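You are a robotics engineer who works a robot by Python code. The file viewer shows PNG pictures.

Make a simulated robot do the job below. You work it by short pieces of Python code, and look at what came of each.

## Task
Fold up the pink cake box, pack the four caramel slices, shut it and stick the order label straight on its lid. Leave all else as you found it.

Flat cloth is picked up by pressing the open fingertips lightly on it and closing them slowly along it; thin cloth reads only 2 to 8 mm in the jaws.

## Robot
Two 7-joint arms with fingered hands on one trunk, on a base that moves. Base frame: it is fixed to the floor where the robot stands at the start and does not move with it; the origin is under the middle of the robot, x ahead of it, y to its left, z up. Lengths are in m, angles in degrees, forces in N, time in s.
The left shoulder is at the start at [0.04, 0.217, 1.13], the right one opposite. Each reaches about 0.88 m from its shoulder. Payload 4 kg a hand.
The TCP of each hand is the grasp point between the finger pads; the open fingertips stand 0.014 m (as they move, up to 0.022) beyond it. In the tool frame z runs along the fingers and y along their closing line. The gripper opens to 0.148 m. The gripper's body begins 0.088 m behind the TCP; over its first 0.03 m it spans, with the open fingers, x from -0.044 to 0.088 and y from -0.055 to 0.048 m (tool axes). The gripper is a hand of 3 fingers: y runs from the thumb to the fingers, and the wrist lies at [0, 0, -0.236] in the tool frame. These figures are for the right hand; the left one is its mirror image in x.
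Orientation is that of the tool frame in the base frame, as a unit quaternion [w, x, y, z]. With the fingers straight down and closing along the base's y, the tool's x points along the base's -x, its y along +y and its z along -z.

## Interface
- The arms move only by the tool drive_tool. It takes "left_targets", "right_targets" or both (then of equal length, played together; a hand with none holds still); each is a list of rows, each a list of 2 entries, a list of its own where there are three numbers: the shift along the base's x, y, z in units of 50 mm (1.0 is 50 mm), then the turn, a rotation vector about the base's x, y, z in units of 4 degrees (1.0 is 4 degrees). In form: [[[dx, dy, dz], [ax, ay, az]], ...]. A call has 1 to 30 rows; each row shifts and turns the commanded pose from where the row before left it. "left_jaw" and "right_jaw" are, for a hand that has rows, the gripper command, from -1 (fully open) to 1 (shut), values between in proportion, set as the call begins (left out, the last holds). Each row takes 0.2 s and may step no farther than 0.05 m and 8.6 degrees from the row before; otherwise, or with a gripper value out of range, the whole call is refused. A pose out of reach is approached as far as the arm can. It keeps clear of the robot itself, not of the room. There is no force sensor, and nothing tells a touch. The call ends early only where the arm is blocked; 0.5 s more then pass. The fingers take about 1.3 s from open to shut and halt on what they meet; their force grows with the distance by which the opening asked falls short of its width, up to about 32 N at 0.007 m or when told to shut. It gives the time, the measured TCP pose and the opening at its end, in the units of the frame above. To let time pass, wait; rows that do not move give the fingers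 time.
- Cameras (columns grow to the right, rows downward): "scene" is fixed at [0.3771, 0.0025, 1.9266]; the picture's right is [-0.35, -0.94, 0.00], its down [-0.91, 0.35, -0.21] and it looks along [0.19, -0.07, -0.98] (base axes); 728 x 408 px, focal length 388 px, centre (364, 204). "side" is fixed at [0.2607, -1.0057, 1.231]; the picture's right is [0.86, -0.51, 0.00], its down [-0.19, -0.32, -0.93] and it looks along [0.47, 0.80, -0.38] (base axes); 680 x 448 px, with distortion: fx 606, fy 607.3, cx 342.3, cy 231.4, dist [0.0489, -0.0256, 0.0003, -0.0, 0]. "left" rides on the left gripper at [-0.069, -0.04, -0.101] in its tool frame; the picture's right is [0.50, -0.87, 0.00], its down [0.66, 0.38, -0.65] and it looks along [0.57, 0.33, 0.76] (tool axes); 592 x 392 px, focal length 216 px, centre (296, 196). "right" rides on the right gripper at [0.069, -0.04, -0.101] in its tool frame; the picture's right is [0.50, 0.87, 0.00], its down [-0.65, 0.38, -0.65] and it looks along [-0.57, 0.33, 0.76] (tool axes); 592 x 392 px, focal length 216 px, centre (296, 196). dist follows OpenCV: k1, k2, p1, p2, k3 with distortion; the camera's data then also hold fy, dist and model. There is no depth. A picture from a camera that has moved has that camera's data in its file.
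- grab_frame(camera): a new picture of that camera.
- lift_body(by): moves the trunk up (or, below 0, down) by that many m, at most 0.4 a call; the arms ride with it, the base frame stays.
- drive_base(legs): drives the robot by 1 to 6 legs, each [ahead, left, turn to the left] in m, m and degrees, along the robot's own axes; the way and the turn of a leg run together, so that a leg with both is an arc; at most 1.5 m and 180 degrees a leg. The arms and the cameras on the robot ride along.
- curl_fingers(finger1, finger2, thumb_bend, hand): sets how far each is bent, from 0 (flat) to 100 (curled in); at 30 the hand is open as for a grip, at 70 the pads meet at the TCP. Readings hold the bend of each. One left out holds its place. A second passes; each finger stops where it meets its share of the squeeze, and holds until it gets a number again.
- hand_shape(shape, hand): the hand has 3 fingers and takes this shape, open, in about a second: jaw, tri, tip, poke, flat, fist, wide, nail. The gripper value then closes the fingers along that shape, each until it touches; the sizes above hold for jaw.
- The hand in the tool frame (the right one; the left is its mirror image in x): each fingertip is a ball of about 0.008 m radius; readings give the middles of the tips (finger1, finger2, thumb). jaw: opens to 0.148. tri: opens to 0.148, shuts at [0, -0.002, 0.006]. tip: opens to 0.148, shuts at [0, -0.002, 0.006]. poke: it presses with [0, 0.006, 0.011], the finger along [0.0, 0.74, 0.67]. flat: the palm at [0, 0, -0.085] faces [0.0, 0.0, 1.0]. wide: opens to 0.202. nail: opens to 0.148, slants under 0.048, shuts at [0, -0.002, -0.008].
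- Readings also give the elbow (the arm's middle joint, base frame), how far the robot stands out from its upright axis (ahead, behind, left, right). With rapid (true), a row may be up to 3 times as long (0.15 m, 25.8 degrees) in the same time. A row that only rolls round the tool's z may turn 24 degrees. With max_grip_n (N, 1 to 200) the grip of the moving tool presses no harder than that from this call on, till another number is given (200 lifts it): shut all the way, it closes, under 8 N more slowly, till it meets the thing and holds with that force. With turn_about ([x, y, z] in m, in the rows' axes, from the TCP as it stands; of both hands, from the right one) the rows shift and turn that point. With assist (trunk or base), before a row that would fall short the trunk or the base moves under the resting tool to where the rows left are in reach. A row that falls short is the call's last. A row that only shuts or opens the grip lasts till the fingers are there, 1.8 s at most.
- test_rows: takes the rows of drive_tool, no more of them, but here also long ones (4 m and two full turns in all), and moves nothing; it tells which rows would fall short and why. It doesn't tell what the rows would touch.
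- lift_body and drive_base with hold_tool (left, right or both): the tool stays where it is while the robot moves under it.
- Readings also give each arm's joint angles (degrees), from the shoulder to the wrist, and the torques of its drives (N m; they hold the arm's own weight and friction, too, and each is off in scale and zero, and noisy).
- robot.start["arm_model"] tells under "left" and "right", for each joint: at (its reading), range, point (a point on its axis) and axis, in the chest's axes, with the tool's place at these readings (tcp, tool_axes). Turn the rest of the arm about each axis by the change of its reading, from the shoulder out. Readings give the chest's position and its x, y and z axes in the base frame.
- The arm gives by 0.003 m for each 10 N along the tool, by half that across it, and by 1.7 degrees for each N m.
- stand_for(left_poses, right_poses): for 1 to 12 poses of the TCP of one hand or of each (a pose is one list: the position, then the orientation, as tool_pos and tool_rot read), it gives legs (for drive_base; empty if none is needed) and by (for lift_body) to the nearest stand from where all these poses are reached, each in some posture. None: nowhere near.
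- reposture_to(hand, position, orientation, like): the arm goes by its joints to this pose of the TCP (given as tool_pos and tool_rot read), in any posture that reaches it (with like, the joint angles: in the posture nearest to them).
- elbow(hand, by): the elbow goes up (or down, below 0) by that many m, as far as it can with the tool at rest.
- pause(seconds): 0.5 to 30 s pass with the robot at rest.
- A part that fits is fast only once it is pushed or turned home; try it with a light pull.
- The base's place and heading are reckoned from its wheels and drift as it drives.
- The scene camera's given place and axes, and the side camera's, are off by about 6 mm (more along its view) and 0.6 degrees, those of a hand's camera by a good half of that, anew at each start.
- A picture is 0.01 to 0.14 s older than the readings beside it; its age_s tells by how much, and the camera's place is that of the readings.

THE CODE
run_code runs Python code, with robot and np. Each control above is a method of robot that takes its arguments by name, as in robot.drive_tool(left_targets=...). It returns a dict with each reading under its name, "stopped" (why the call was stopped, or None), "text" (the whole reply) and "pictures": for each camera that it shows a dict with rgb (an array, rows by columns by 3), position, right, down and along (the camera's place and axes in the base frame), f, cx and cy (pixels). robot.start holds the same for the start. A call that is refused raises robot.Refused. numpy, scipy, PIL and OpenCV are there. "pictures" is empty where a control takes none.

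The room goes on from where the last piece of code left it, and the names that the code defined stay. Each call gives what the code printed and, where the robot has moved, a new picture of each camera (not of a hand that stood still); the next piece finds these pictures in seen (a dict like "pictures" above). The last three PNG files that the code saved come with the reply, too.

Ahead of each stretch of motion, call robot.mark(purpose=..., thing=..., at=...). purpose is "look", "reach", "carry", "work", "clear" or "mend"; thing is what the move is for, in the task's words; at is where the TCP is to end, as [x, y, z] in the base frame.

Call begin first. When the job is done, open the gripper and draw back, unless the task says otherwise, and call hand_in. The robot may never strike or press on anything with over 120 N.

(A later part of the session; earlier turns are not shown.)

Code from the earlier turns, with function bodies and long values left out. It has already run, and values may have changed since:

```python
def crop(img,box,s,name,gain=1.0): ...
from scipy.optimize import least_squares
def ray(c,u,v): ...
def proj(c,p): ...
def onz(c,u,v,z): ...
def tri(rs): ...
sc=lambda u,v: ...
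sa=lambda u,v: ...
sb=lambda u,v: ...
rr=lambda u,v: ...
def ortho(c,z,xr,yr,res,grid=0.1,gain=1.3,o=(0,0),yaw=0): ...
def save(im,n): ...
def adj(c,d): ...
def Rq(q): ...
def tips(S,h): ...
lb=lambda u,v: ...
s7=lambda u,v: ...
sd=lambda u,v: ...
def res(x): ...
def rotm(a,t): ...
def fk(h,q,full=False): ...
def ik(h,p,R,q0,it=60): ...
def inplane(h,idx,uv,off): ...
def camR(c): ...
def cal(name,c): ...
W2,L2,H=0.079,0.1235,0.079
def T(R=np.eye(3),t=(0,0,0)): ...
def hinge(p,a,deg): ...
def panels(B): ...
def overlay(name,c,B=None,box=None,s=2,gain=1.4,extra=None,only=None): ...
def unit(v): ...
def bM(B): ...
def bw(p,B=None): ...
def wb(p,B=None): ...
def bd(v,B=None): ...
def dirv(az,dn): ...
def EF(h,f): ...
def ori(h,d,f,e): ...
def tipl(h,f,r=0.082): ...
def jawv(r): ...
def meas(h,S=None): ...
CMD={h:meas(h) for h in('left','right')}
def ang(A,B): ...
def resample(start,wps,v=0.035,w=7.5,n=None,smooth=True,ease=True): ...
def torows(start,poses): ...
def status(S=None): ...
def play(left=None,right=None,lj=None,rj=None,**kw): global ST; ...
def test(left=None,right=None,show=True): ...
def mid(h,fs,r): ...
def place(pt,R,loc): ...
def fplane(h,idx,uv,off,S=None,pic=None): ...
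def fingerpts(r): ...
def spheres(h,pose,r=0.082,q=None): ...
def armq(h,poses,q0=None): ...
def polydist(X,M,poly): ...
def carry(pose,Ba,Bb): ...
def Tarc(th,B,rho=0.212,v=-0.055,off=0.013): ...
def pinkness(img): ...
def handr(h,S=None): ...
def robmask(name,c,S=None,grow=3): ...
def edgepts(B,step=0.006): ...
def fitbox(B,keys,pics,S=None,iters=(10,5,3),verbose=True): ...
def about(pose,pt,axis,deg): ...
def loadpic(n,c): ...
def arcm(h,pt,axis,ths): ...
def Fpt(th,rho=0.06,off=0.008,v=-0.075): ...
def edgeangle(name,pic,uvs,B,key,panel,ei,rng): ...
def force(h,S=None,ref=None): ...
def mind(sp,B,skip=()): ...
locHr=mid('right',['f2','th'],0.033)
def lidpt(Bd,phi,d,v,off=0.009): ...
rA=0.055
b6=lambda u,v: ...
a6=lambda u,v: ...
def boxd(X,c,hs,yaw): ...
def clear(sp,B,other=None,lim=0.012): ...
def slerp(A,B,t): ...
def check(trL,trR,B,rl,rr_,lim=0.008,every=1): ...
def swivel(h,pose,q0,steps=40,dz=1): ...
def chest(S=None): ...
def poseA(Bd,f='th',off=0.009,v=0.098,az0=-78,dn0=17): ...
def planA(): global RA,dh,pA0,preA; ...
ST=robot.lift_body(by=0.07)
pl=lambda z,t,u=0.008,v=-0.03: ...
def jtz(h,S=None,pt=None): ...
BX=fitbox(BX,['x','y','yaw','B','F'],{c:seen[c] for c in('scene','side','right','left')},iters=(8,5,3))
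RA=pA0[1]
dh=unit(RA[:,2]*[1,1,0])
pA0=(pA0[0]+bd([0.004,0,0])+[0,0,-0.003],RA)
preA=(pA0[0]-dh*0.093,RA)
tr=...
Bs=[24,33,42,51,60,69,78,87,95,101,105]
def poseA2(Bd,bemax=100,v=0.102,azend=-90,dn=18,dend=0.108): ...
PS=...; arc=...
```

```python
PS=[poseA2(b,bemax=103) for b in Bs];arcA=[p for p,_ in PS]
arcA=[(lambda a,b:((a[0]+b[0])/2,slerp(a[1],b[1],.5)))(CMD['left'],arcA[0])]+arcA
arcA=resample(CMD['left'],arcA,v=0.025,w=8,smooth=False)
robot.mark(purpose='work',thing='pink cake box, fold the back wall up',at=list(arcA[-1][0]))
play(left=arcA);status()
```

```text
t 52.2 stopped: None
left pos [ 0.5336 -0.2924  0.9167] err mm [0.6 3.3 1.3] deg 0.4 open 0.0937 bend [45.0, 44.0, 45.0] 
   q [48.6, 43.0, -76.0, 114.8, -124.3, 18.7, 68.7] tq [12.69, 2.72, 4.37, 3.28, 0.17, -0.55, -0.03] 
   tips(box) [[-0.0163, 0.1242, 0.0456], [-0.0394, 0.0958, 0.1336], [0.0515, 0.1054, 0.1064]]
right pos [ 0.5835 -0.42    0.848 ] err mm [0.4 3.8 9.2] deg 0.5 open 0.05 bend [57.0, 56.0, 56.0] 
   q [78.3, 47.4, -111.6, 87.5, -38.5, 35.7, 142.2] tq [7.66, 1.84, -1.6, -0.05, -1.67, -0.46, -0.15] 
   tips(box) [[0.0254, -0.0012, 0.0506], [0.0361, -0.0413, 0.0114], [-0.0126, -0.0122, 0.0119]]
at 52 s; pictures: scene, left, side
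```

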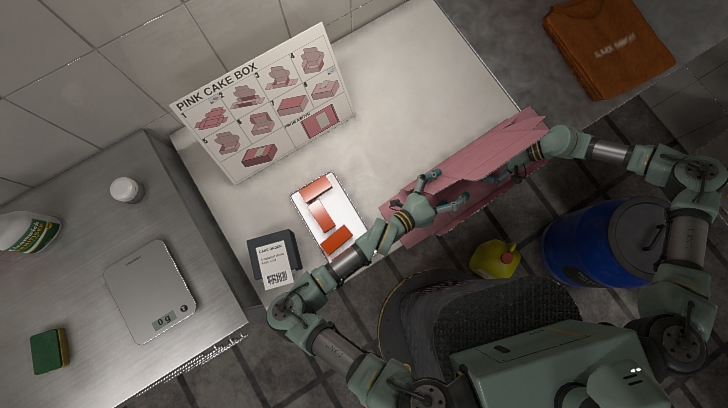

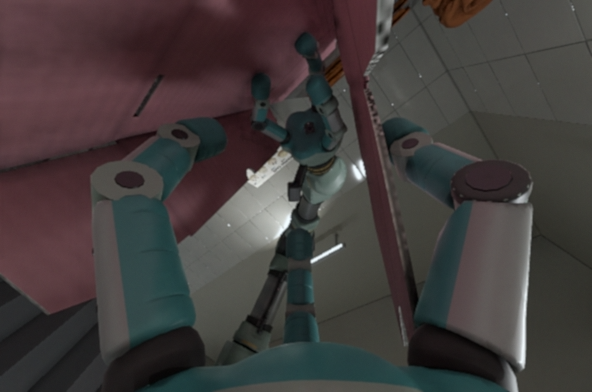

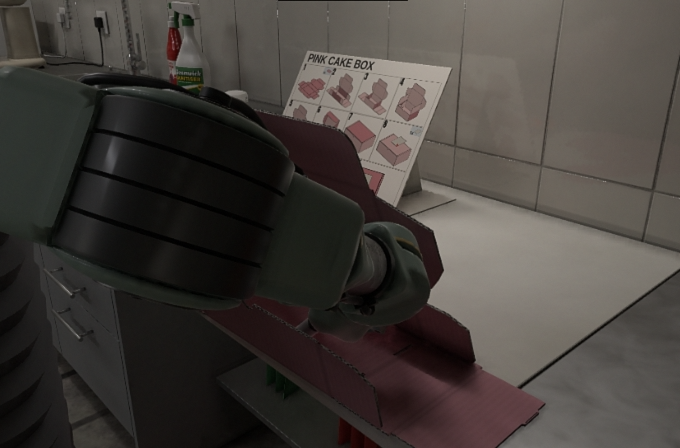

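```python
pics=dict(seen);pics['right']=robot.grab_frame(camera='right')['pictures']['right']
Bq=fitbox(dict(BX,B=102,lid=14,fL=8),['x','y','yaw','B','lid','fL'],pics,iters=(20,10,5,3))
save(overlay('right',pics['right'],Bq,None,1.6,gain=1.8),'a.png')
save(overlay('scene',pics['scene'],Bq,(340,80,580,260),4,gain=1.4),'b.png')
```

```text
{'x': (0.5678, 0.0003), 'y': (-0.401, 0.0004), 'yaw': (13.5, 0.1), 'B': (112.1, 0.2), 'lid': (1.6, 0.3), 'fL': (7.5, 0.4)} [214, 2, 223, 90] med 0.69
at 52 s; pictures: a.png, b.png
```

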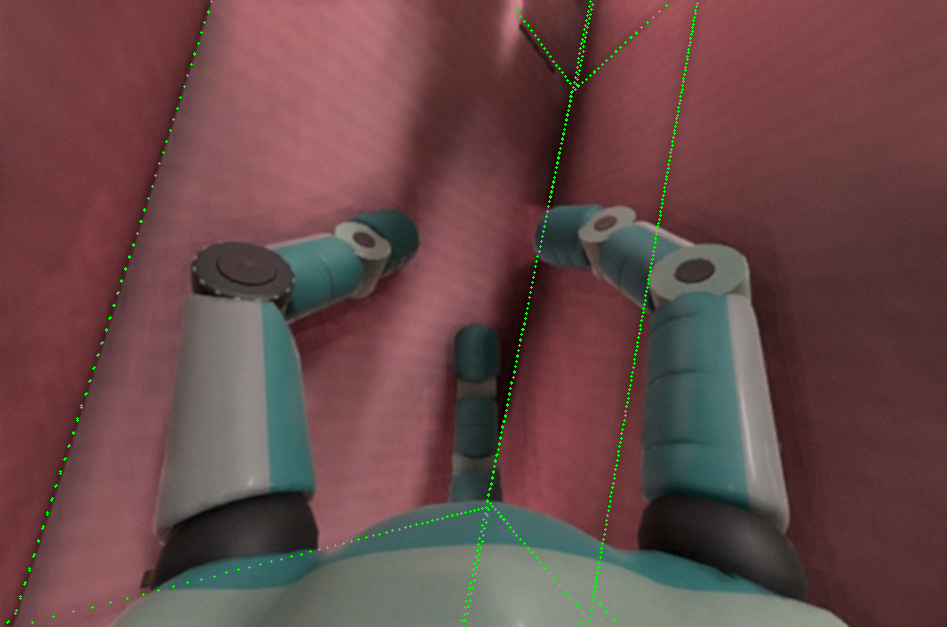

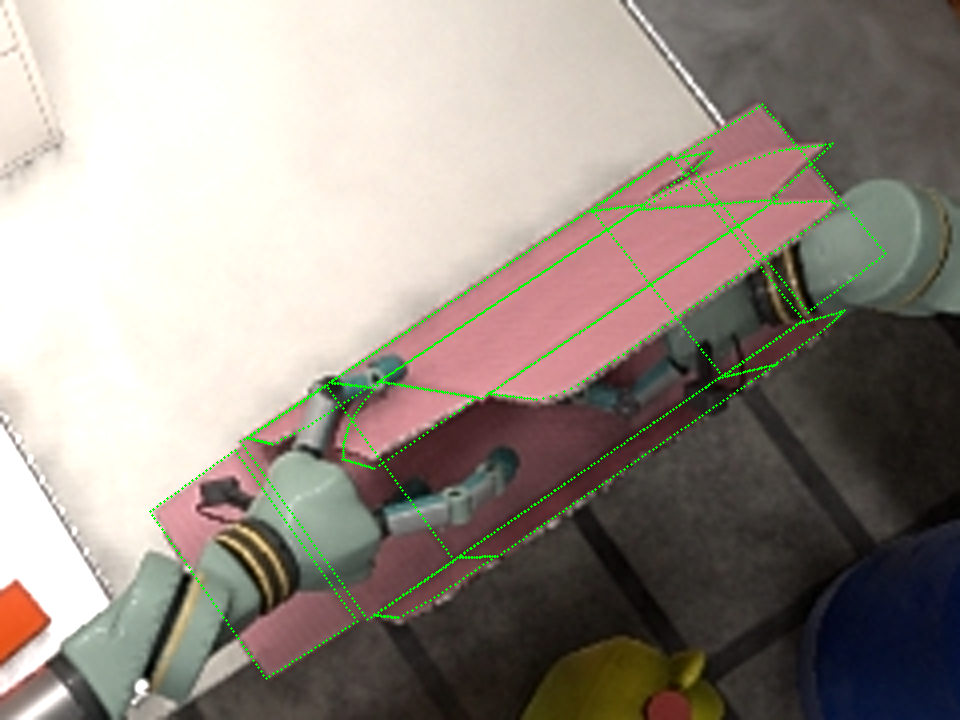

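```python
BX=dict(Bq,F=78)
sp=spheres('right',meas('right'),0.033,ST['right_joint angles'])
def parts(sp,B,names):
    X=np.array([s[1] for s in sp]);r=np.array([s[2] for s in sp]);pn=panels(B);res={}
    for n in names:
        d=polydist(X,pn[n][1],pn[n][2])-r
        for s,di in zip(sp,d):
            if di<0.015 and di*1000<res.get(s[0],(99,))[0]: res[s[0]]=(round(di*1000),n)
    return res
for b in(112,118,124,130,136): print(b,parts(sp,dict(BX,B=b),['B','lid','fR','eBR','tuck','F','eFR']))
print(wb(meas('right')[0]))
```

```text
112 {'f10': (12, 'lid'), 'f11': (14, 'lid')}
118 {'f11': (3, 'lid'), 'f12': (10, 'lid'), 'f10': (0, 'lid'), 'palm': (10, 'lid'), 'wrist': (4, 'fR'), 'fore': (14, 'fR')}
124 {'f11': (-9, 'lid'), 'f12': (1, 'lid'), 'f20': (12, 'B'), 'f21': (14, 'B'), 'f10': (-13, 'lid'), 'palm': (-6, 'lid'), 'neck': (1, 'fR'), 'wrist': (-17, 'fR'), 'fore': (-4, 'fR')}
130 {'f11': (-12, 'lid'), 'f12': (-8, 'lid'), 'f20': (6, 'B'), 'f21': (8, 'B'), 'f22': (14, 'B'), 'f10': (-13, 'lid'), 'palm': (-22, 'lid'), 'neck': (-18, 'fR'), 'wrist': (-38, 'fR'), 'fore': (-17, 'fR')}
136 {'f11': (-3, 'lid'), 'f12': (-11, 'lid'), 'f20': (-5, 'lid'), 'f21': (3, 'B'), 'f22': (10, 'B'), 'f10': (1, 'lid'), 'palm': (-38, 'fR'), 'neck': (-33, 'fR'), 'wrist': (-42, 'fR'), 'cam': (-1, 'lid'), 'fore': (-17, 'fR')}
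[ 0.0108 -0.0221  0.028 ]
at 52 s; pictures: none, as the robot has not moved
```

```python
ax_=bd([0,-1,0]);pt_=bw([W2,0,-0.001]);top=about(CMD['left'],pt_,ax_,4.5)
robot.mark(purpose='work',thing='pink cake box, crease the back wall',at=list(top[0]))
play(left=[about(CMD['left'],pt_,ax_,2.5),top])
ST=robot.pause(seconds=9)
tr=resample(CMD['left'],[poseA2(b,bemax=103)[0] for b in(98,88,78,68,58,50)],v=0.025,w=8,smooth=False)
robot.mark(purpose='clear',thing='pink cake box, back wall',at=list(tr[-1][0]))
play(left=tr);status()
```

```text
t 64.6 stopped: None
left pos [ 0.6669 -0.2783  0.9496] err mm [ 0.3  4.4 -0.2] deg 0.3 open 0.0952 bend [45.0, 44.0, 45.0] 
   q [53.7, 36.4, -66.4, 93.5, -89.1, 25.7, 90.8] tq [17.65, 2.03, 7.02, 3.7, 0.29, -1.12, -0.09] 
   tips(box) [[0.0737, 0.0876, 0.1139], [0.1415, 0.077, 0.1799], [0.1625, 0.1062, 0.0905]]
right pos [ 0.586  -0.4202  0.8494] err mm [ 2.9  3.6 10.6] deg 0.6 open 0.0502 bend [57.0, 56.0, 57.0] 
   q [78.2, 47.5, -111.4, 87.6, -38.5, 35.4, 142.0] tq [6.16, 1.95, -2.45, 0.89, -1.54, 0.62, -0.16] 
   tips(box) [[0.0239, -0.002, 0.052], [0.0366, -0.0412, 0.0118], [-0.0135, -0.014, 0.0131]]
at 65 s; pictures: scene, left, side
```

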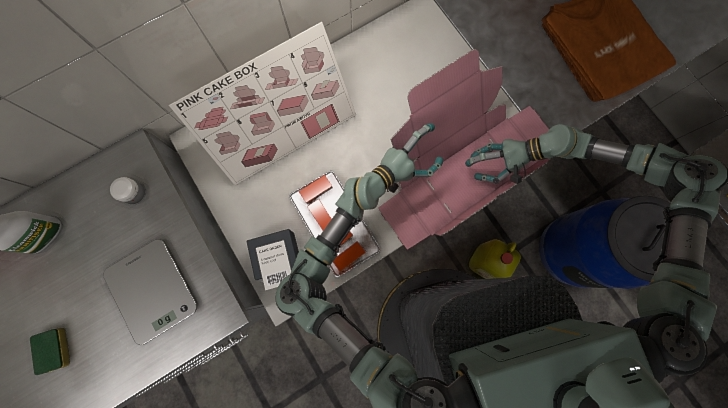

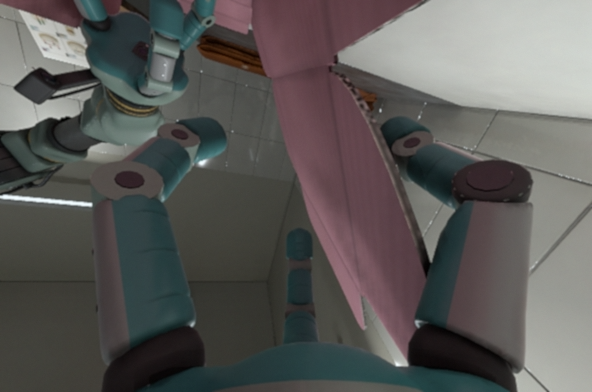

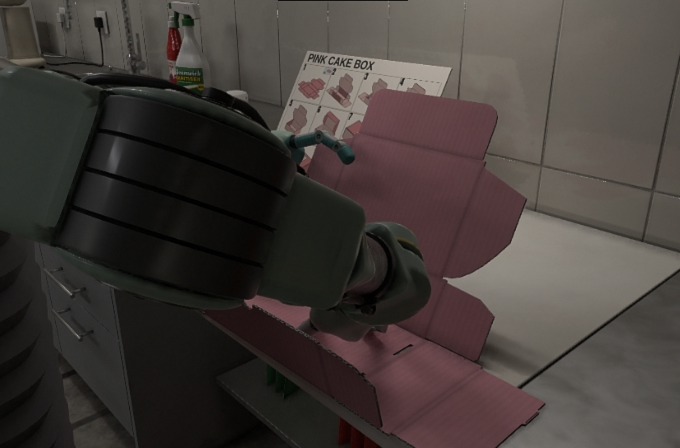

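```python
pics=dict(seen);pics['right']=robot.grab_frame(camera='right')['pictures']['right']
Bq=fitbox(dict(BX,B=62,lid=0,fL=3),['x','y','yaw','B','lid','fL'],pics,iters=(25,12,5,3))
save(overlay('left',pics['left'],Bq,None,1.6,gain=1.8),'a.png')
print(clear(spheres('left',meas('left'),rA),Bq,lim=0.03))
```

```text
{'x': (0.5671, 0.0002), 'y': (-0.4014, 0.0003), 'yaw': (13.7, 0.1), 'B': (60.9, 0.3), 'lid': (0.5, 0.4), 'fL': (4.4, 0.5)} [247, 17, 168, 183] med 0.61
{'lid': 'th2 19', 'eBL': 'cam 25', 'fL': 'th0 -8'}
at 65 s; pictures: a.png
```

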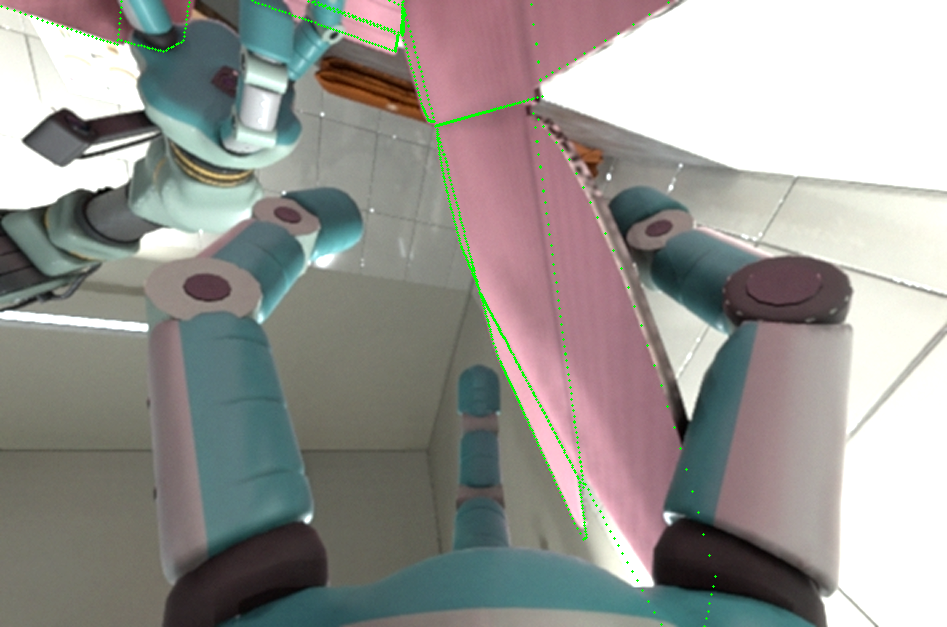

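```python
BX=dict(Bq,lid=0,fL=2,B=60)
best=[]
for az in(60,75,90):
  for dn in(37,47):
    for u in(-0.01,0.005,0.02):
      for v in(-0.205,-0.22):
        R=ori('right',bd(dirv(az,dn)),'f1',[0,0,1]);ps=place(bw([u,v,0.012]),R,locHr);sp=spheres('right',ps,0.033)
        d=min(mind(sp,dict(BX,B=b),('base','oR','iR')) for b in(110,120,130,140,148));q,e=armq('right',resample(CMD['right'],[ps]))
        best.append((round(d[0]*1000),d[1],az,dn,u,v,round(e[-1],3)))
for b in sorted(best,reverse=True)[:12]: print(b)
def poseB(Bd,off=0.012,d=None,v=0.065):
    a=np.clip((Bd-60)/80,-0.2,1.2);d=d or 0.125+0.035*a;be=np.radians(-80+15*a)
    R=ori('left',bd(dirv(-93-2*a,10+24*a)),'f1',bd([np.sin(be),0,-np.cos(be)]))
    return place(lidpt(Bd,0,d,v,off),R,tipl('left','f1',rA))
Bs=[60,75,90,105,120,132,142,148]
arc=[poseB(b) for b in Bs];print(ang(arc[0][1],CMD['left'][1]))
check(arc,None,lambda i:dict(BX,B=Bs[i]),rA,0.033,lim=0.01)
for b in(60,100,142): print(b,parts(spheres('left',poseB(b),rA),dict(BX,B=b),['B','lid','fL','eBL']))
```

```text
(18, 'eBR/f12', 75, 37, -0.01, -0.22, np.float64(0.006))
(17, 'fR/f11', 90, 37, -0.01, -0.22, np.float64(0.036))
(14, 'eBR/f12', 60, 37, -0.01, -0.22, np.float64(0.0))
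(12, 'eBR/f12', 90, 37, 0.005, -0.22, np.float64(0.043))
(11, 'eBR/f12', 75, 47, -0.01, -0.22, np.float64(0.0))
(10, 'fR/f11', 90, 47, -0.01, -0.22, np.float64(0.011))
(8, 'fR/f11', 75, 37, -0.01, -0.205, np.float64(0.0))
(7, 'eBR/f12', 75, 37, 0.005, -0.22, np.float64(0.013))
(7, 'eBR/f12', 60, 37, -0.01, -0.205, np.float64(0.0))
(6, 'eBR/f12', 90, 47, 0.005, -0.22, np.float64(0.02))
(6, 'eBR/f12', 90, 37, 0.005, -0.205, np.float64(0.036))
(5, 'fR/f11', 90, 37, -0.01, -0.205, np.float64(0.028))
12.080280729320851
0 L {'lid': 'f10 -10', 'fL': 'f10 -10'} R {}
1 L {'lid': 'f10 -9', 'fL': 'f10 -10'} R {}
2 L {'lid': 'f10 -7', 'fL': 'f10 -7'} R {}
3 L {'lid': 'f11 -5', 'fL': 'f10 -2'} R {}
4 L {'lid': 'f12 -3', 'fL': 'f10 4'} R {}
5 L {'lid': 'f12 -3'} R {}
6 L {'lid': 'f12 -4'} R {}
7 L {'lid': 'f12 -4'} R {}
N 8 ik 0.0003 0.0002 [  70.   30.  -86.  107. -118.   41.  120.] [  78.   47. -111.   86.  -38.   36.  141.]
60 {'f10': (-10, 'fL'), 'f11': (-9, 'lid'), 'f12': (-5, 'lid'), 'palm': (5, 'fL')}
100 {'f10': (-4, 'fL'), 'f11': (-6, 'lid'), 'f12': (-5, 'lid')}
142 {'f11': (1, 'lid'), 'f12': (-4, 'lid')}
at 65 s; pictures: none, as the robot has not moved
```

```python
RH2=ori('right',bd(dirv(66,43)),'f1',[0,0,1])
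pl=lambda z,v=-0.22,t=1:place(bw([-0.01,v,z]),slerp(CMD['right'][1],RH2,t),locHr)
holdR2=pl(0.002)
trR=resample(CMD['right'],[(CMD['right'][0]+[0,0,0.022],CMD['right'][1]),place(bw([0.005,-0.09,0.04]),slerp(CMD['right'][1],RH2,.5),locHr),pl(0.035,-0.2),pl(0.02)],n=10)+[pl(0.012),pl(0.006),holdR2]
p0,R0=CMD['left'];e0=poseB(59,0.03,0.135);Rb=e0[1]
w1=(p0+bd([-0.004,0.112,0.012]),slerp(R0,Rb,.3))
w2=(e0[0]+bd([-0.035,0.145,0.018]),slerp(R0,Rb,.7));w3=(e0[0]+bd([0.004,0.12,0.005]),Rb)
w15=(w1[0]+bd([0.03,0.022,-0.002]),slerp(R0,Rb,.45))
trL=resample(CMD['left'],[w1,w15,w2,w3,e0],v=0.034)
check(trL,trR,BX,rA,0.033,lim=0.008)
r=test(left=trL,right=trR)
```

```text
0 L {'fL': 'th0 0'} R {'base': 'th2 3', 'table': 'th2 6'}
6 L {'tray': 'cam 19'} R {}
7 L {'tray': 'cam 25'} R {}
9 L {} R {'iR': 'f22 8'}
10 L {} R {'oR': 'th2 2', 'iR': 'f22 -0', 'table': 'th2 2'}
11 L {} R {'oR': 'th2 -3', 'iR': 'f22 -6', 'table': 'th2 -4'}
12 L {} R {'oR': 'th2 -5', 'iR': 'f22 -10', 'table': 'th2 -8'}
N 13 ik 0.0003 0.0003 [ 64.   9. -54.  19. -64.  77.  17.] [  77.   45. -113.   44.  -45.   83.  105.]
every row is in reach
left fingertips at the last pose, as now bent (base frame): [[0.72, -0.295, 0.92], [0.794, -0.291, 0.98], [0.806, -0.273, 0.887]]
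right fingertips at the last pose, as now bent (base frame): [[0.613, -0.582, 0.858], [0.636, -0.62, 0.822], [0.58, -0.61, 0.824]]
at 65 s; pictures: scene, side
```

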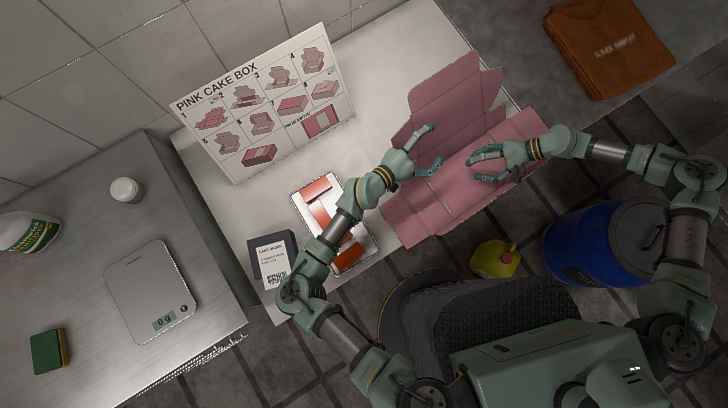

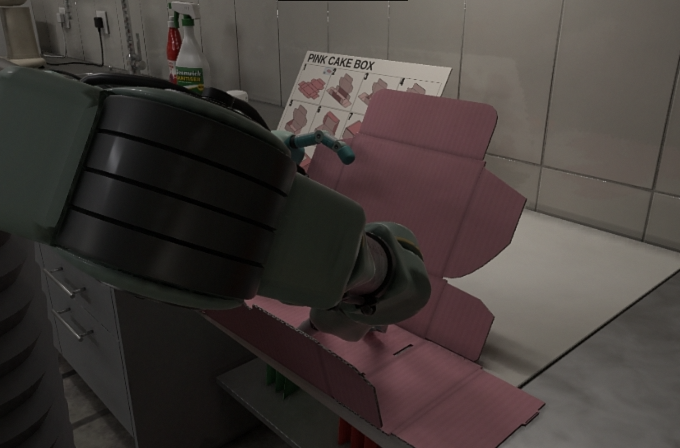

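```python
def poseB(Bd,off=0.012,d=None,v=0.065):
    a=np.clip((Bd-60)/80,-0.2,1.2);d=d or 0.13+0.03*a;be=np.radians(-80+15*a)
    R=ori('left',bd(dirv(-89-6*a,12+22*a)),'f1',bd([np.sin(be),0,-np.cos(be)]))
    return place(lidpt(Bd,0,d,v,off),R,tipl('left','f1',rA))
e0=poseB(58,0.03,0.138);Rb=e0[1]
w1=(p0+bd([-0.002,0.112,0.012]),slerp(R0,Rb,.3));w15=(w1[0]+bd([0.03,0.022,0.0]),slerp(R0,Rb,.45))
w2=(e0[0]+bd([-0.035,0.145,0.028]),slerp(R0,Rb,.7));w3=(e0[0]+bd([0.004,0.12,0.014]),Rb)
trL=resample(CMD['left'],[w1,w15,w2,w3,e0],v=0.034)
trR2=[CMD['right']]*3+trR
check(trL,trR2,BX,rA,0.033,lim=0.005)
robot.mark(purpose='reach',thing='pink cake box, behind the lid',at=list(e0[0]))
play(left=trL,right=trR2);status()
```

```text
0 L {'fL': 'th0 0'} R {'base': 'th2 -10', 'table': 'th2 -8'}
1 L {} R {'base': 'th2 -10', 'table': 'th2 -8'}
2 L {} R {'base': 'th2 -10', 'table': 'th2 -8'}
3 L {} R {'base': 'th2 3'}
13 L {} R {'oR': 'th2 2', 'iR': 'f22 -0', 'table': 'th2 2'}
14 L {} R {'oR': 'th2 -3', 'iR': 'f22 -6', 'table': 'th2 -4'}
15 L {} R {'oR': 'th2 -5', 'iR': 'f22 -10', 'table': 'th2 -8'}
N 16 ik 0.0003 0.0003 [ 59.  15. -53.  38. -65.  63.  32.] [  77.   45. -113.   44.  -45.   83.  105.]
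t 69.1 stopped: None
left pos [ 0.7725 -0.2746  0.9321] err mm [-3.1  3.8  1.7] deg 0.4 open 0.0949 bend [45.0, 44.0, 45.0] 
   q [58.4, 17.4, -53.6, 43.5, -65.0, 60.1, 35.7] tq [19.18, 1.2, 4.06, 4.43, 0.72, -0.07, 0.0] 
   tips(box) [[0.1767, 0.0693, 0.1011], [0.2486, 0.0582, 0.1626], [0.2646, 0.0777, 0.0696]]
right pos [ 0.61   -0.6075  0.8472] err mm [-0.7  3.2  9. ] deg 0.9 open 0.0502 bend [57.0, 57.0, 57.0] 
   q [78.6, 46.3, -113.1, 47.8, -45.4, 81.4, 108.2] tq [10.29, 1.39, 0.01, -0.49, -1.58, -1.79, -0.31] 
   tips(box) [[0.0054, -0.1867, 0.0466], [0.0157, -0.2278, 0.0114], [-0.0354, -0.2057, 0.0133]]
at 69 s; pictures: scene, right, left, side
```

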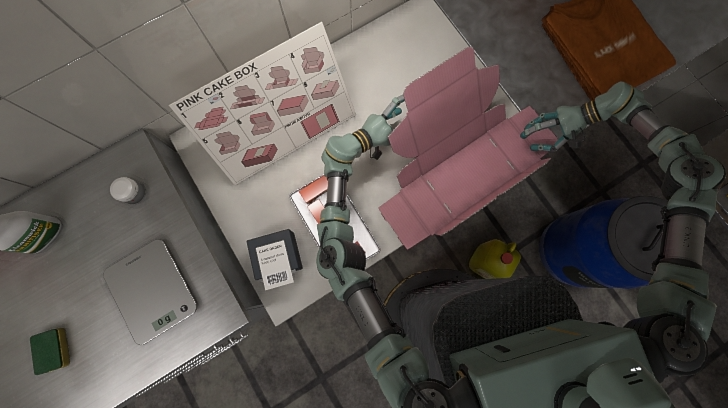

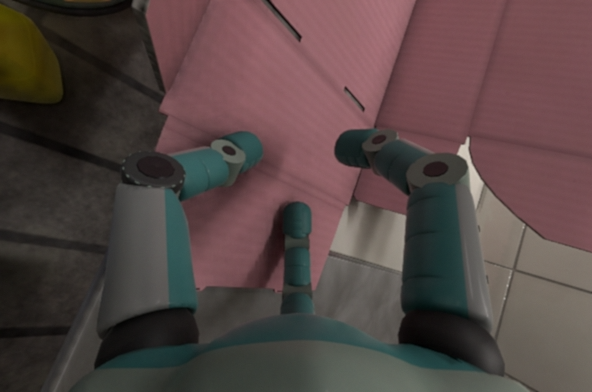

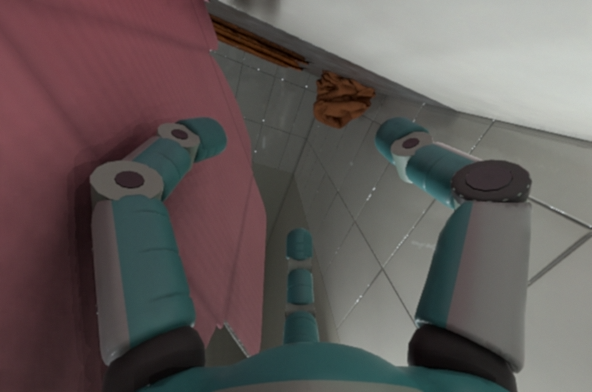

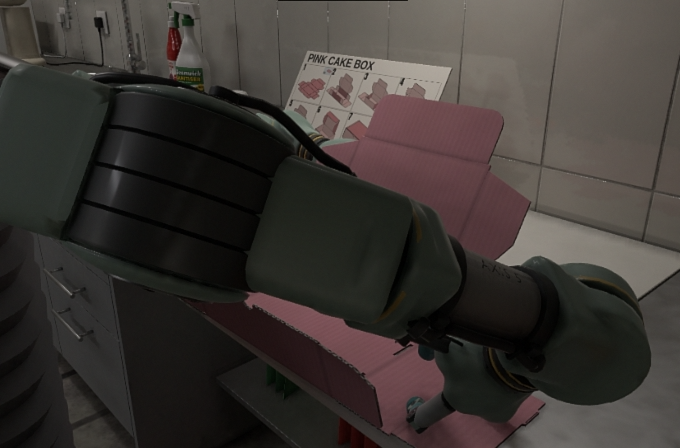

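```python
BX=fitbox(BX,['x','y','yaw','B','F'],{c:seen[c] for c in('scene','side','right')},iters=(8,5,3))
Bs=[63,71,80,89,98,107,115,123,130,135]
arc=[poseB(b,0.013 if b<110 else 0.012) for b in Bs]
check(arc,None,lambda i:dict(BX,B=Bs[i]),rA,0.033,lim=0.003,every=3)
robot.mark(purpose='work',thing='pink cake box, crease the back wall',at=list(arc[-1][0]))
play(left=arc);status()
```

```text
{'x': (0.5658, 0.0003), 'y': (-0.4034, 0.0003), 'yaw': (14.0, 0.1), 'B': (56.8, 0.1), 'F': (78.7, 0.4)} [299, 107, 58] med 0.62
0 L {'lid': 'f10 -12', 'fL': 'f10 -13'} R {}
3 L {'lid': 'f10 -8', 'fL': 'f10 -8'} R {}
6 L {'lid': 'f11 -4', 'fL': 'f10 1'} R {}
9 L {'lid': 'f12 -4'} R {}
N 10 ik 0.0002 0.0001 [  71.   32.  -84.  104. -109.   38.  113.] [  78.   45. -113.   45.  -45.   83.  107.]
t 71.6 stopped: None
left pos [ 0.5782 -0.3385  0.9597] err mm [-0.5  3.5  2.5] deg 0.3 open 0.095 bend [45.0, 44.0, 45.0] 
   q [70.7, 32.8, -83.3, 105.3, -110.5, 38.8, 114.2] tq [16.44, 0.26, 6.69, 2.11, 0.2, -0.57, -0.1] 
   tips(box) [[-0.0244, 0.0681, 0.1227], [0.0354, 0.0242, 0.1826], [0.0697, 0.0712, 0.1057]]
right pos [ 0.6098 -0.6074  0.8487] err mm [-0.9  3.3 10.5] deg 0.6 open 0.05 bend [57.0, 57.0, 56.0] 
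   q [78.6, 46.3, -113.0, 47.9, -45.3, 81.1, 108.3] tq [8.84, 1.61, -0.04, -0.2, -1.85, -1.68, -0.28] 
   tips(box) [[0.0059, -0.185, 0.0482], [0.0153, -0.2263, 0.013], [-0.0352, -0.2027, 0.0133]]
at 72 s; pictures: scene, left, side
```

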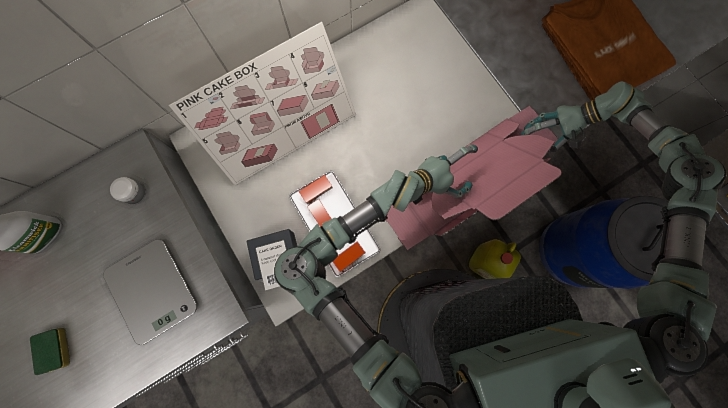

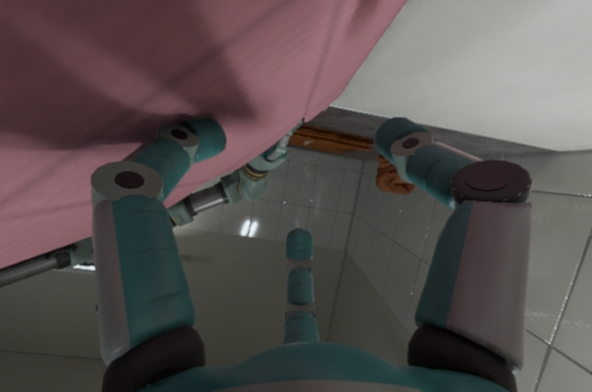

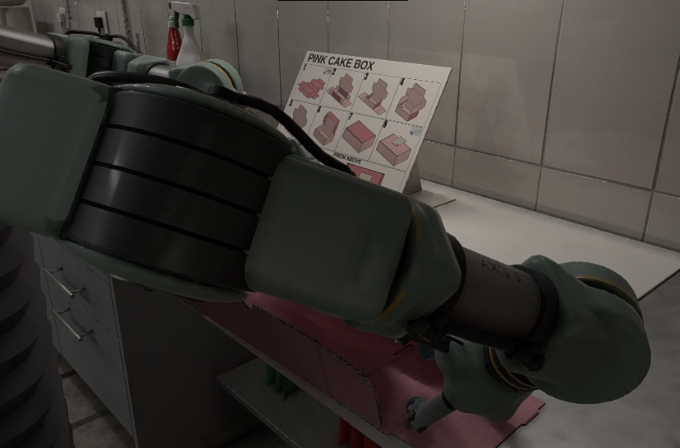

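```python
pics=dict(seen);pics['right']=robot.grab_frame(camera='right')['pictures']['right']
Bq=fitbox(dict(BX,B=134,lid=2),['x','y','yaw','B','lid'],pics,iters=(20,10,5,3))
save(overlay('right',pics['right'],Bq,None,1.6,gain=1.8),'a.png')
```

```text
{'x': (0.5673, 0.0002), 'y': (-0.402, 0.0003), 'yaw': (14.2, 0.1), 'B': (142.4, 0.2), 'lid': (-9.1, 0.3)} [179, 73, 73, 46] med 0.47
at 72 s; pictures: a.png
```

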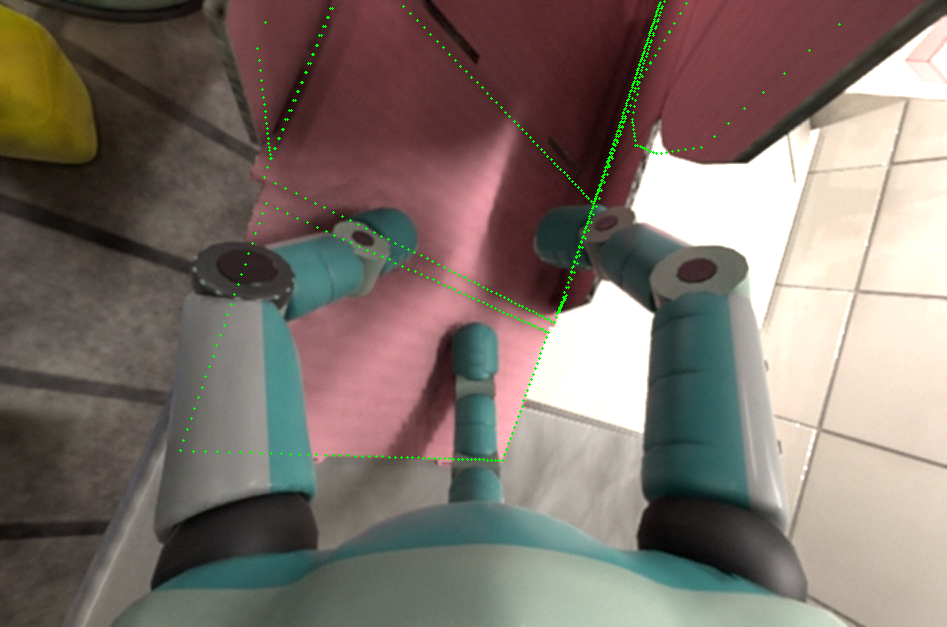

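```python
def fitpts(B,keys,obs,pics):
    x0=np.array([B.get(k,0.) for k in keys]);sc_=np.array([0.001 if k in'xyz' else 1. for k in keys]);C={n:cal(n,c) for n,c in pics.items()}
    def f(x):
        pn=panels(dict(B,**dict(zip(keys,x0+x*sc_))));r=[x*0.01]
        for cam,p,i,uv in obs:
            q=pn[p][0]
            if isinstance(i,tuple):
                e=proj(C[cam],[q[i[0]],q[i[1]]]);n=unit(np.r_[e[1]-e[0],0])[[1,0]]*[1,-1];r.append([(np.array(uv)-e[0])@n])
            else: r.append(proj(C[cam],q[i])[0]-uv)
        return np.concatenate(r)
    s=least_squares(f,np.zeros(len(keys)),diff_step=None,x_scale=1.0);Bn=dict(B,**{k:float(v) for k,v in zip(keys,x0+s.x*sc_)})
    print({k:round(Bn[k],4 if k in'xyz' else 1) for k in keys},'res',np.round(s.fun[len(keys):],1));return Bn
Bq=fitbox(dict(Bq,B=126,lid=14),['B','lid'],pics,iters=(10,5,3))
save(overlay('right',pics['right'],Bq,None,1.6,gain=2.2),'a.png')
save(overlay('scene',pics['scene'],Bq,(360,90,580,260),4,gain=1.4),'b.png')
```

```text
{'B': (134.5, 0.3), 'lid': (1.4, 0.5)} [178, 51, 87, 46] med 0.47
at 72 s; pictures: a.png, b.png
```

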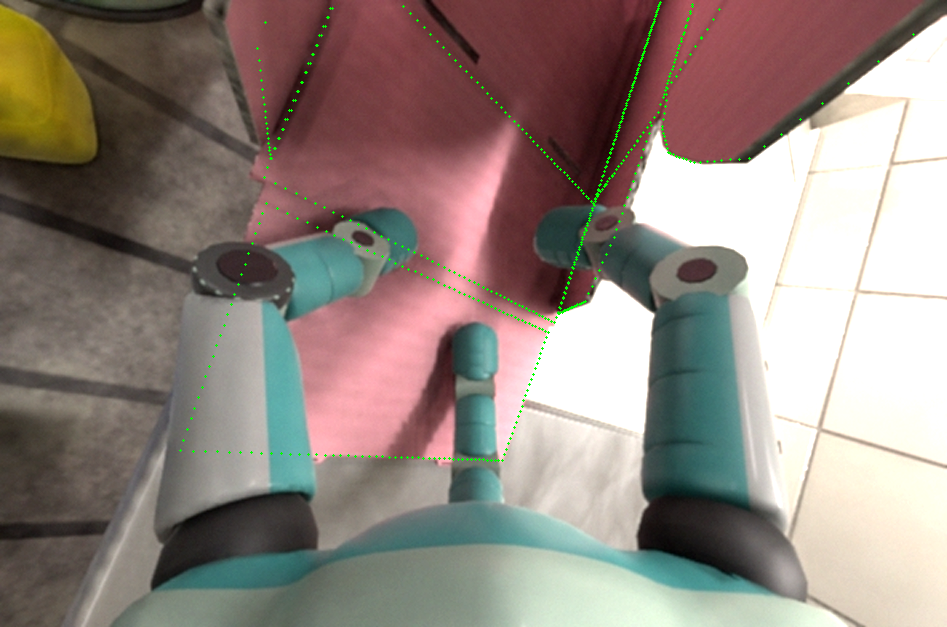

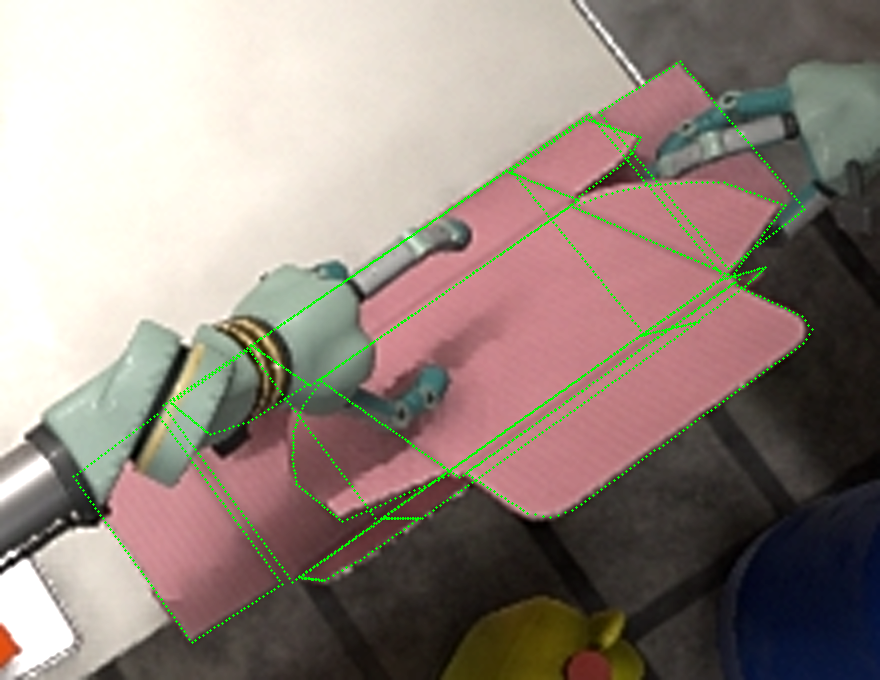

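```python
BX=dict(Bq)
Bs=[140,144.5,147.5]
arc=[poseB(b,0.012,0.155) for b in Bs]
check(arc,None,lambda i:dict(BX,B=Bs[i],lid=1),rA,0.033,lim=0.008,every=2)
print(clear(spheres('right',meas('right'),0.033),dict(BX,B=149,lid=2)))
robot.mark(purpose='work',thing='pink cake box, crease the back wall',at=list(arc[-1][0]))
play(left=arc);status()
pics={c:robot.grab_frame(camera=c)['pictures'][c] for c in('right','scene')}
Bq=fitbox(dict(BX,B=143,lid=6),['B','lid'],pics,iters=(10,5,3))
save(overlay('right',pics['right'],Bq,None,1.6,gain=2.2),'a.png')
```

```text
0 L {'lid': 'f12 -2'} R {}
2 L {'lid': 'f12 -2'} R {}
N 3 ik 0.0002 0.0001 [  69.   30.  -86.  105. -116.   40.  117.] [  78.   45. -113.   46.  -45.   82.  107.]
{'eBR': 'f12 10', 'oR': 'th2 1', 'iR': 'f22 0', 'table': 'f22 3'}
t 72.8 stopped: None
left pos [ 0.5579 -0.3446  0.9335] err mm [-1.8  3.3  3. ] deg 0.3 open 0.0932 bend [46.0, 44.0, 45.0] 
   q [69.7, 31.3, -85.4, 107.0, -117.7, 41.2, 118.5] tq [15.7, -0.29, 5.17, 2.89, 0.27, -0.19, -0.03] 
   tips(box) [[-0.0443, 0.0682, 0.095], [0.0114, 0.0195, 0.1543], [0.0477, 0.0702, 0.0808]]
right pos [ 0.6097 -0.6073  0.8486] err mm [-1.   3.4 10.4] deg 0.7 open 0.0504 bend [57.0, 56.0, 56.0] 
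   q [78.6, 46.3, -113.0, 47.9, -45.3, 81.2, 108.2] tq [9.33, 1.09, -0.17, -0.04, -1.79, -1.61, -0.31] 
   tips(box) [[0.0033, -0.1859, 0.0481], [0.0148, -0.2284, 0.0118], [-0.0379, -0.2035, 0.0132]]
{'B': (136.6, 0.1), 'lid': (18.7, 0.4)} [51, 214] med 0.44
at 73 s; pictures: scene, left, side, a.png
```

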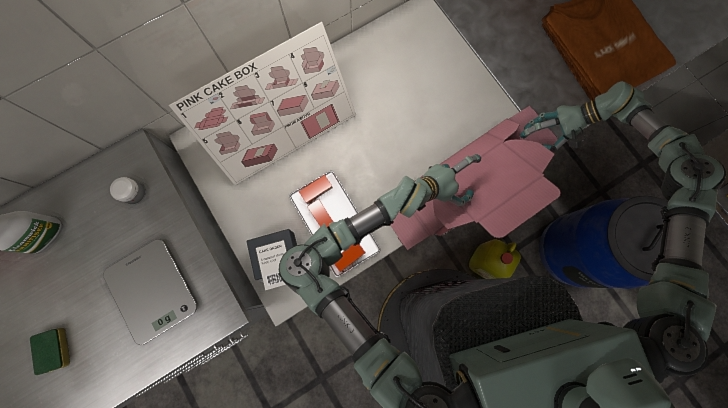

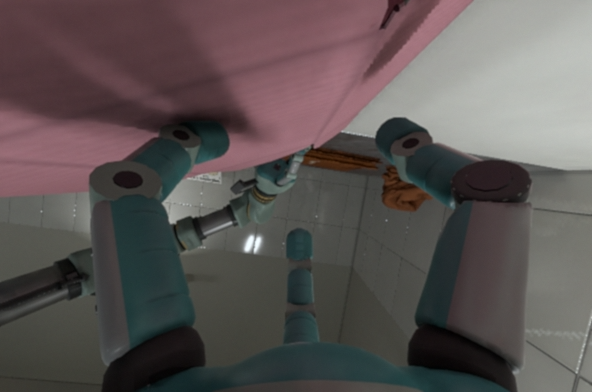

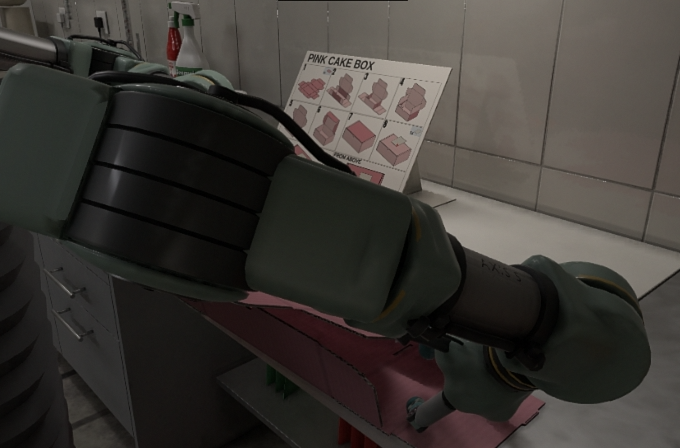

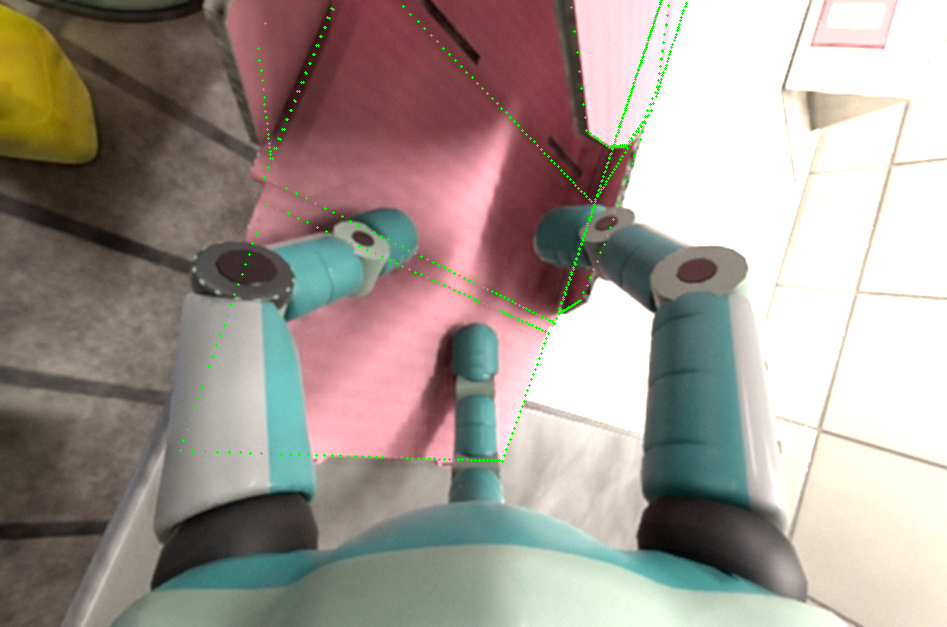

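```python
Bs=[141,131,120,108,96,85,76,70]
arc=[poseB(b,0.014 if b>80 else 0.022) for b in Bs]
outp=(arc[-1][0]+bd([0.004,0.135,0.012]),arc[-1][1])
tr=arc+resample(arc[-1],[outp],n=4)
check(tr[7:],None,dict(BX,B=75,lid=3),rA,0.033,lim=0.008)
robot.mark(purpose='clear',thing='pink cake box, back wall',at=list(outp[0]))
play(left=tr);status()
pics={c:robot.grab_frame(camera=c)['pictures'][c] for c in('right','scene','side','left')}
Bq=fitbox(dict(BX,B=76,lid=5),['x','y','yaw','B','lid','F'],pics,iters=(15,10,5,3))
save(overlay('right',pics['right'],Bq,None,1.6,gain=2.2),'a.png')
```

```text
N 5 ik 0.0001 0.0001 [ 55.  40. -57.  69. -61.  58.  44.] [  78.   45. -113.   45.  -45.   83.  107.]
t 76.4 stopped: None
left pos [ 0.7131 -0.1527  0.9633] err mm [-1.3  2.3  2. ] deg 0.2 open 0.096 bend [44.0, 44.0, 44.0] 
   q [53.6, 40.7, -54.6, 72.0, -63.8, 57.8, 46.4] tq [16.27, 4.32, 5.83, 3.06, 0.67, -0.32, -0.07] 
   tips(box) [[0.1493, 0.2027, 0.1308], [0.2198, 0.1862, 0.1933], [0.2389, 0.2104, 0.102]]
right pos [ 0.6097 -0.6072  0.8487] err mm [-1.   3.5 10.5] deg 0.5 open 0.05 bend [57.0, 56.0, 56.0] 
   q [78.6, 46.4, -112.9, 48.0, -45.3, 81.0, 108.3] tq [9.63, 1.72, 0.06, 0.15, -1.76, -1.59, -0.13] 
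   tips(box) [[0.0033, -0.1858, 0.0481], [0.0148, -0.2284, 0.012], [-0.0378, -0.2034, 0.0133]]
{'x': (0.5657, 0.0003), 'y': (-0.4023, 0.0003), 'yaw': (14.2, 0.1), 'B': (62.1, 0.3), 'lid': (9.2, 0.4), 'F': (78.5, 0.4)} [56, 309, 105, 181] med 0.75
at 76 s; pictures: scene, left, side, a.png
```

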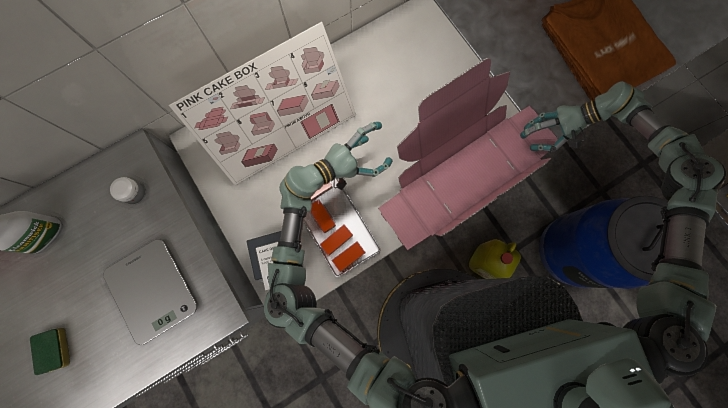

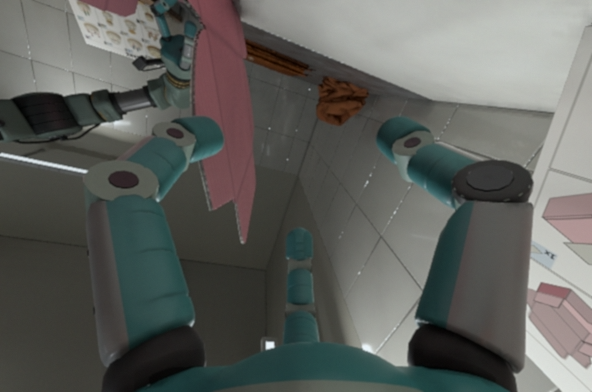

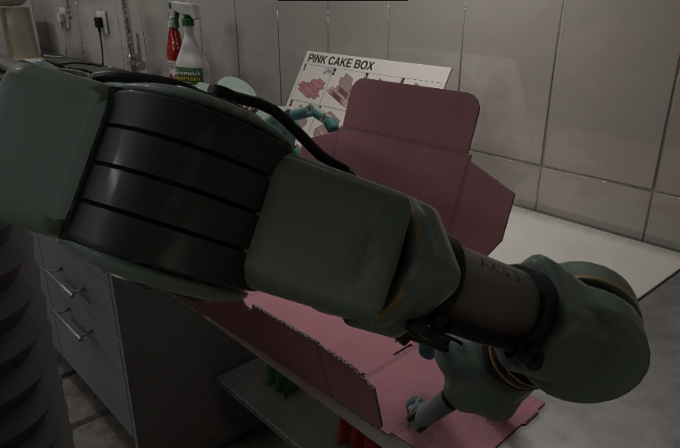

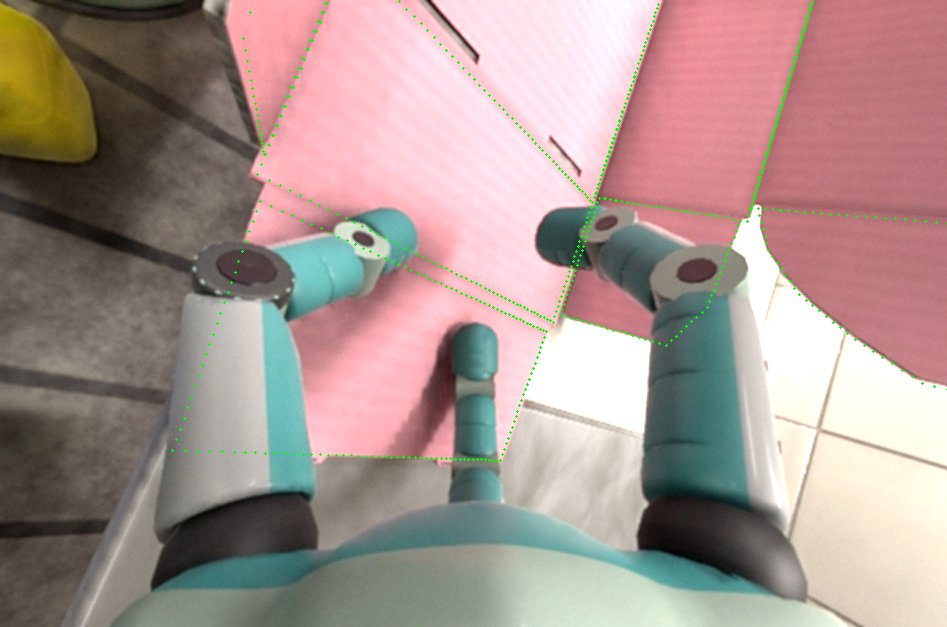

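```python
BX=dict(Bq)
def poseC(Bd,off=0.011,v=0.06):
    d=np.interp(Bd,[60,85,115],[0.125,0.09,0.064]);be=np.radians(np.interp(Bd,[60,136],[-80,-58]))
    R=ori('left',bd(dirv(np.interp(Bd,[60,110,136],[-90,-100,-97]),np.interp(Bd,[60,110,136],[13,32,42]))),'f1',bd([np.sin(be),0,-np.cos(be)]))
    return place(lidpt(Bd,9,d,v,off),R,tipl('left','f1',rA))
e0=poseC(60,0.03);ent=resample(CMD['left'],[(e0[0]+bd([0.0,0.125,0.012]),e0[1]),e0],v=0.04)
check(ent,None,BX,rA,0.033,lim=0.008)
Bs=[66,77,88,99,110,120,129,136,141,144]
arc=[poseC(b) for b in Bs]
check(arc,None,lambda i:dict(BX,B=min(136,Bs[i])),rA,0.033,lim=0.008)
r=test(left=ent+arc)
```

```text
N 5 ik 0.0002 0.0001 [ 59.  17. -56.  46. -64.  58.  38.] [  78.   45. -113.   46.  -45.   82.  107.]
0 L {'lid': 'f10 -13', 'fL': 'f10 -9'} R {}
1 L {'lid': 'f10 -9', 'fL': 'f10 -7'} R {}
2 L {'B': 'f12 -1', 'lid': 'f11 -7', 'fL': 'f10 -3'} R {}
3 L {'B': 'f12 -4', 'lid': 'f11 -5', 'fL': 'f10 3'} R {}
4 L {'B': 'f12 -4', 'lid': 'f11 -3', 'fL': 'f10 8'} R {}
5 L {'B': 'f12 -4', 'lid': 'f11 -0'} R {}
6 L {'B': 'f12 -5', 'lid': 'f11 1'} R {}
7 L {'B': 'f12 -5', 'lid': 'f11 2'} R {}
8 L {'B': 'f12 -10', 'lid': 'f11 -3'} R {}
9 L {'B': 'f12 -12', 'lid': 'f11 -6'} R {}
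N 10 ik 0.0002 0.0001 [ 70.  24. -86.  81. -96.  46.  85.] [  78.   45. -113.   46.  -45.   82.  107.]
every row is in reach
left fingertips at the last pose, as now bent (base frame): [[0.581, -0.334, 0.866], [0.648, -0.376, 0.922], [0.674, -0.312, 0.856]]
at 76 s; pictures: scene, side
```

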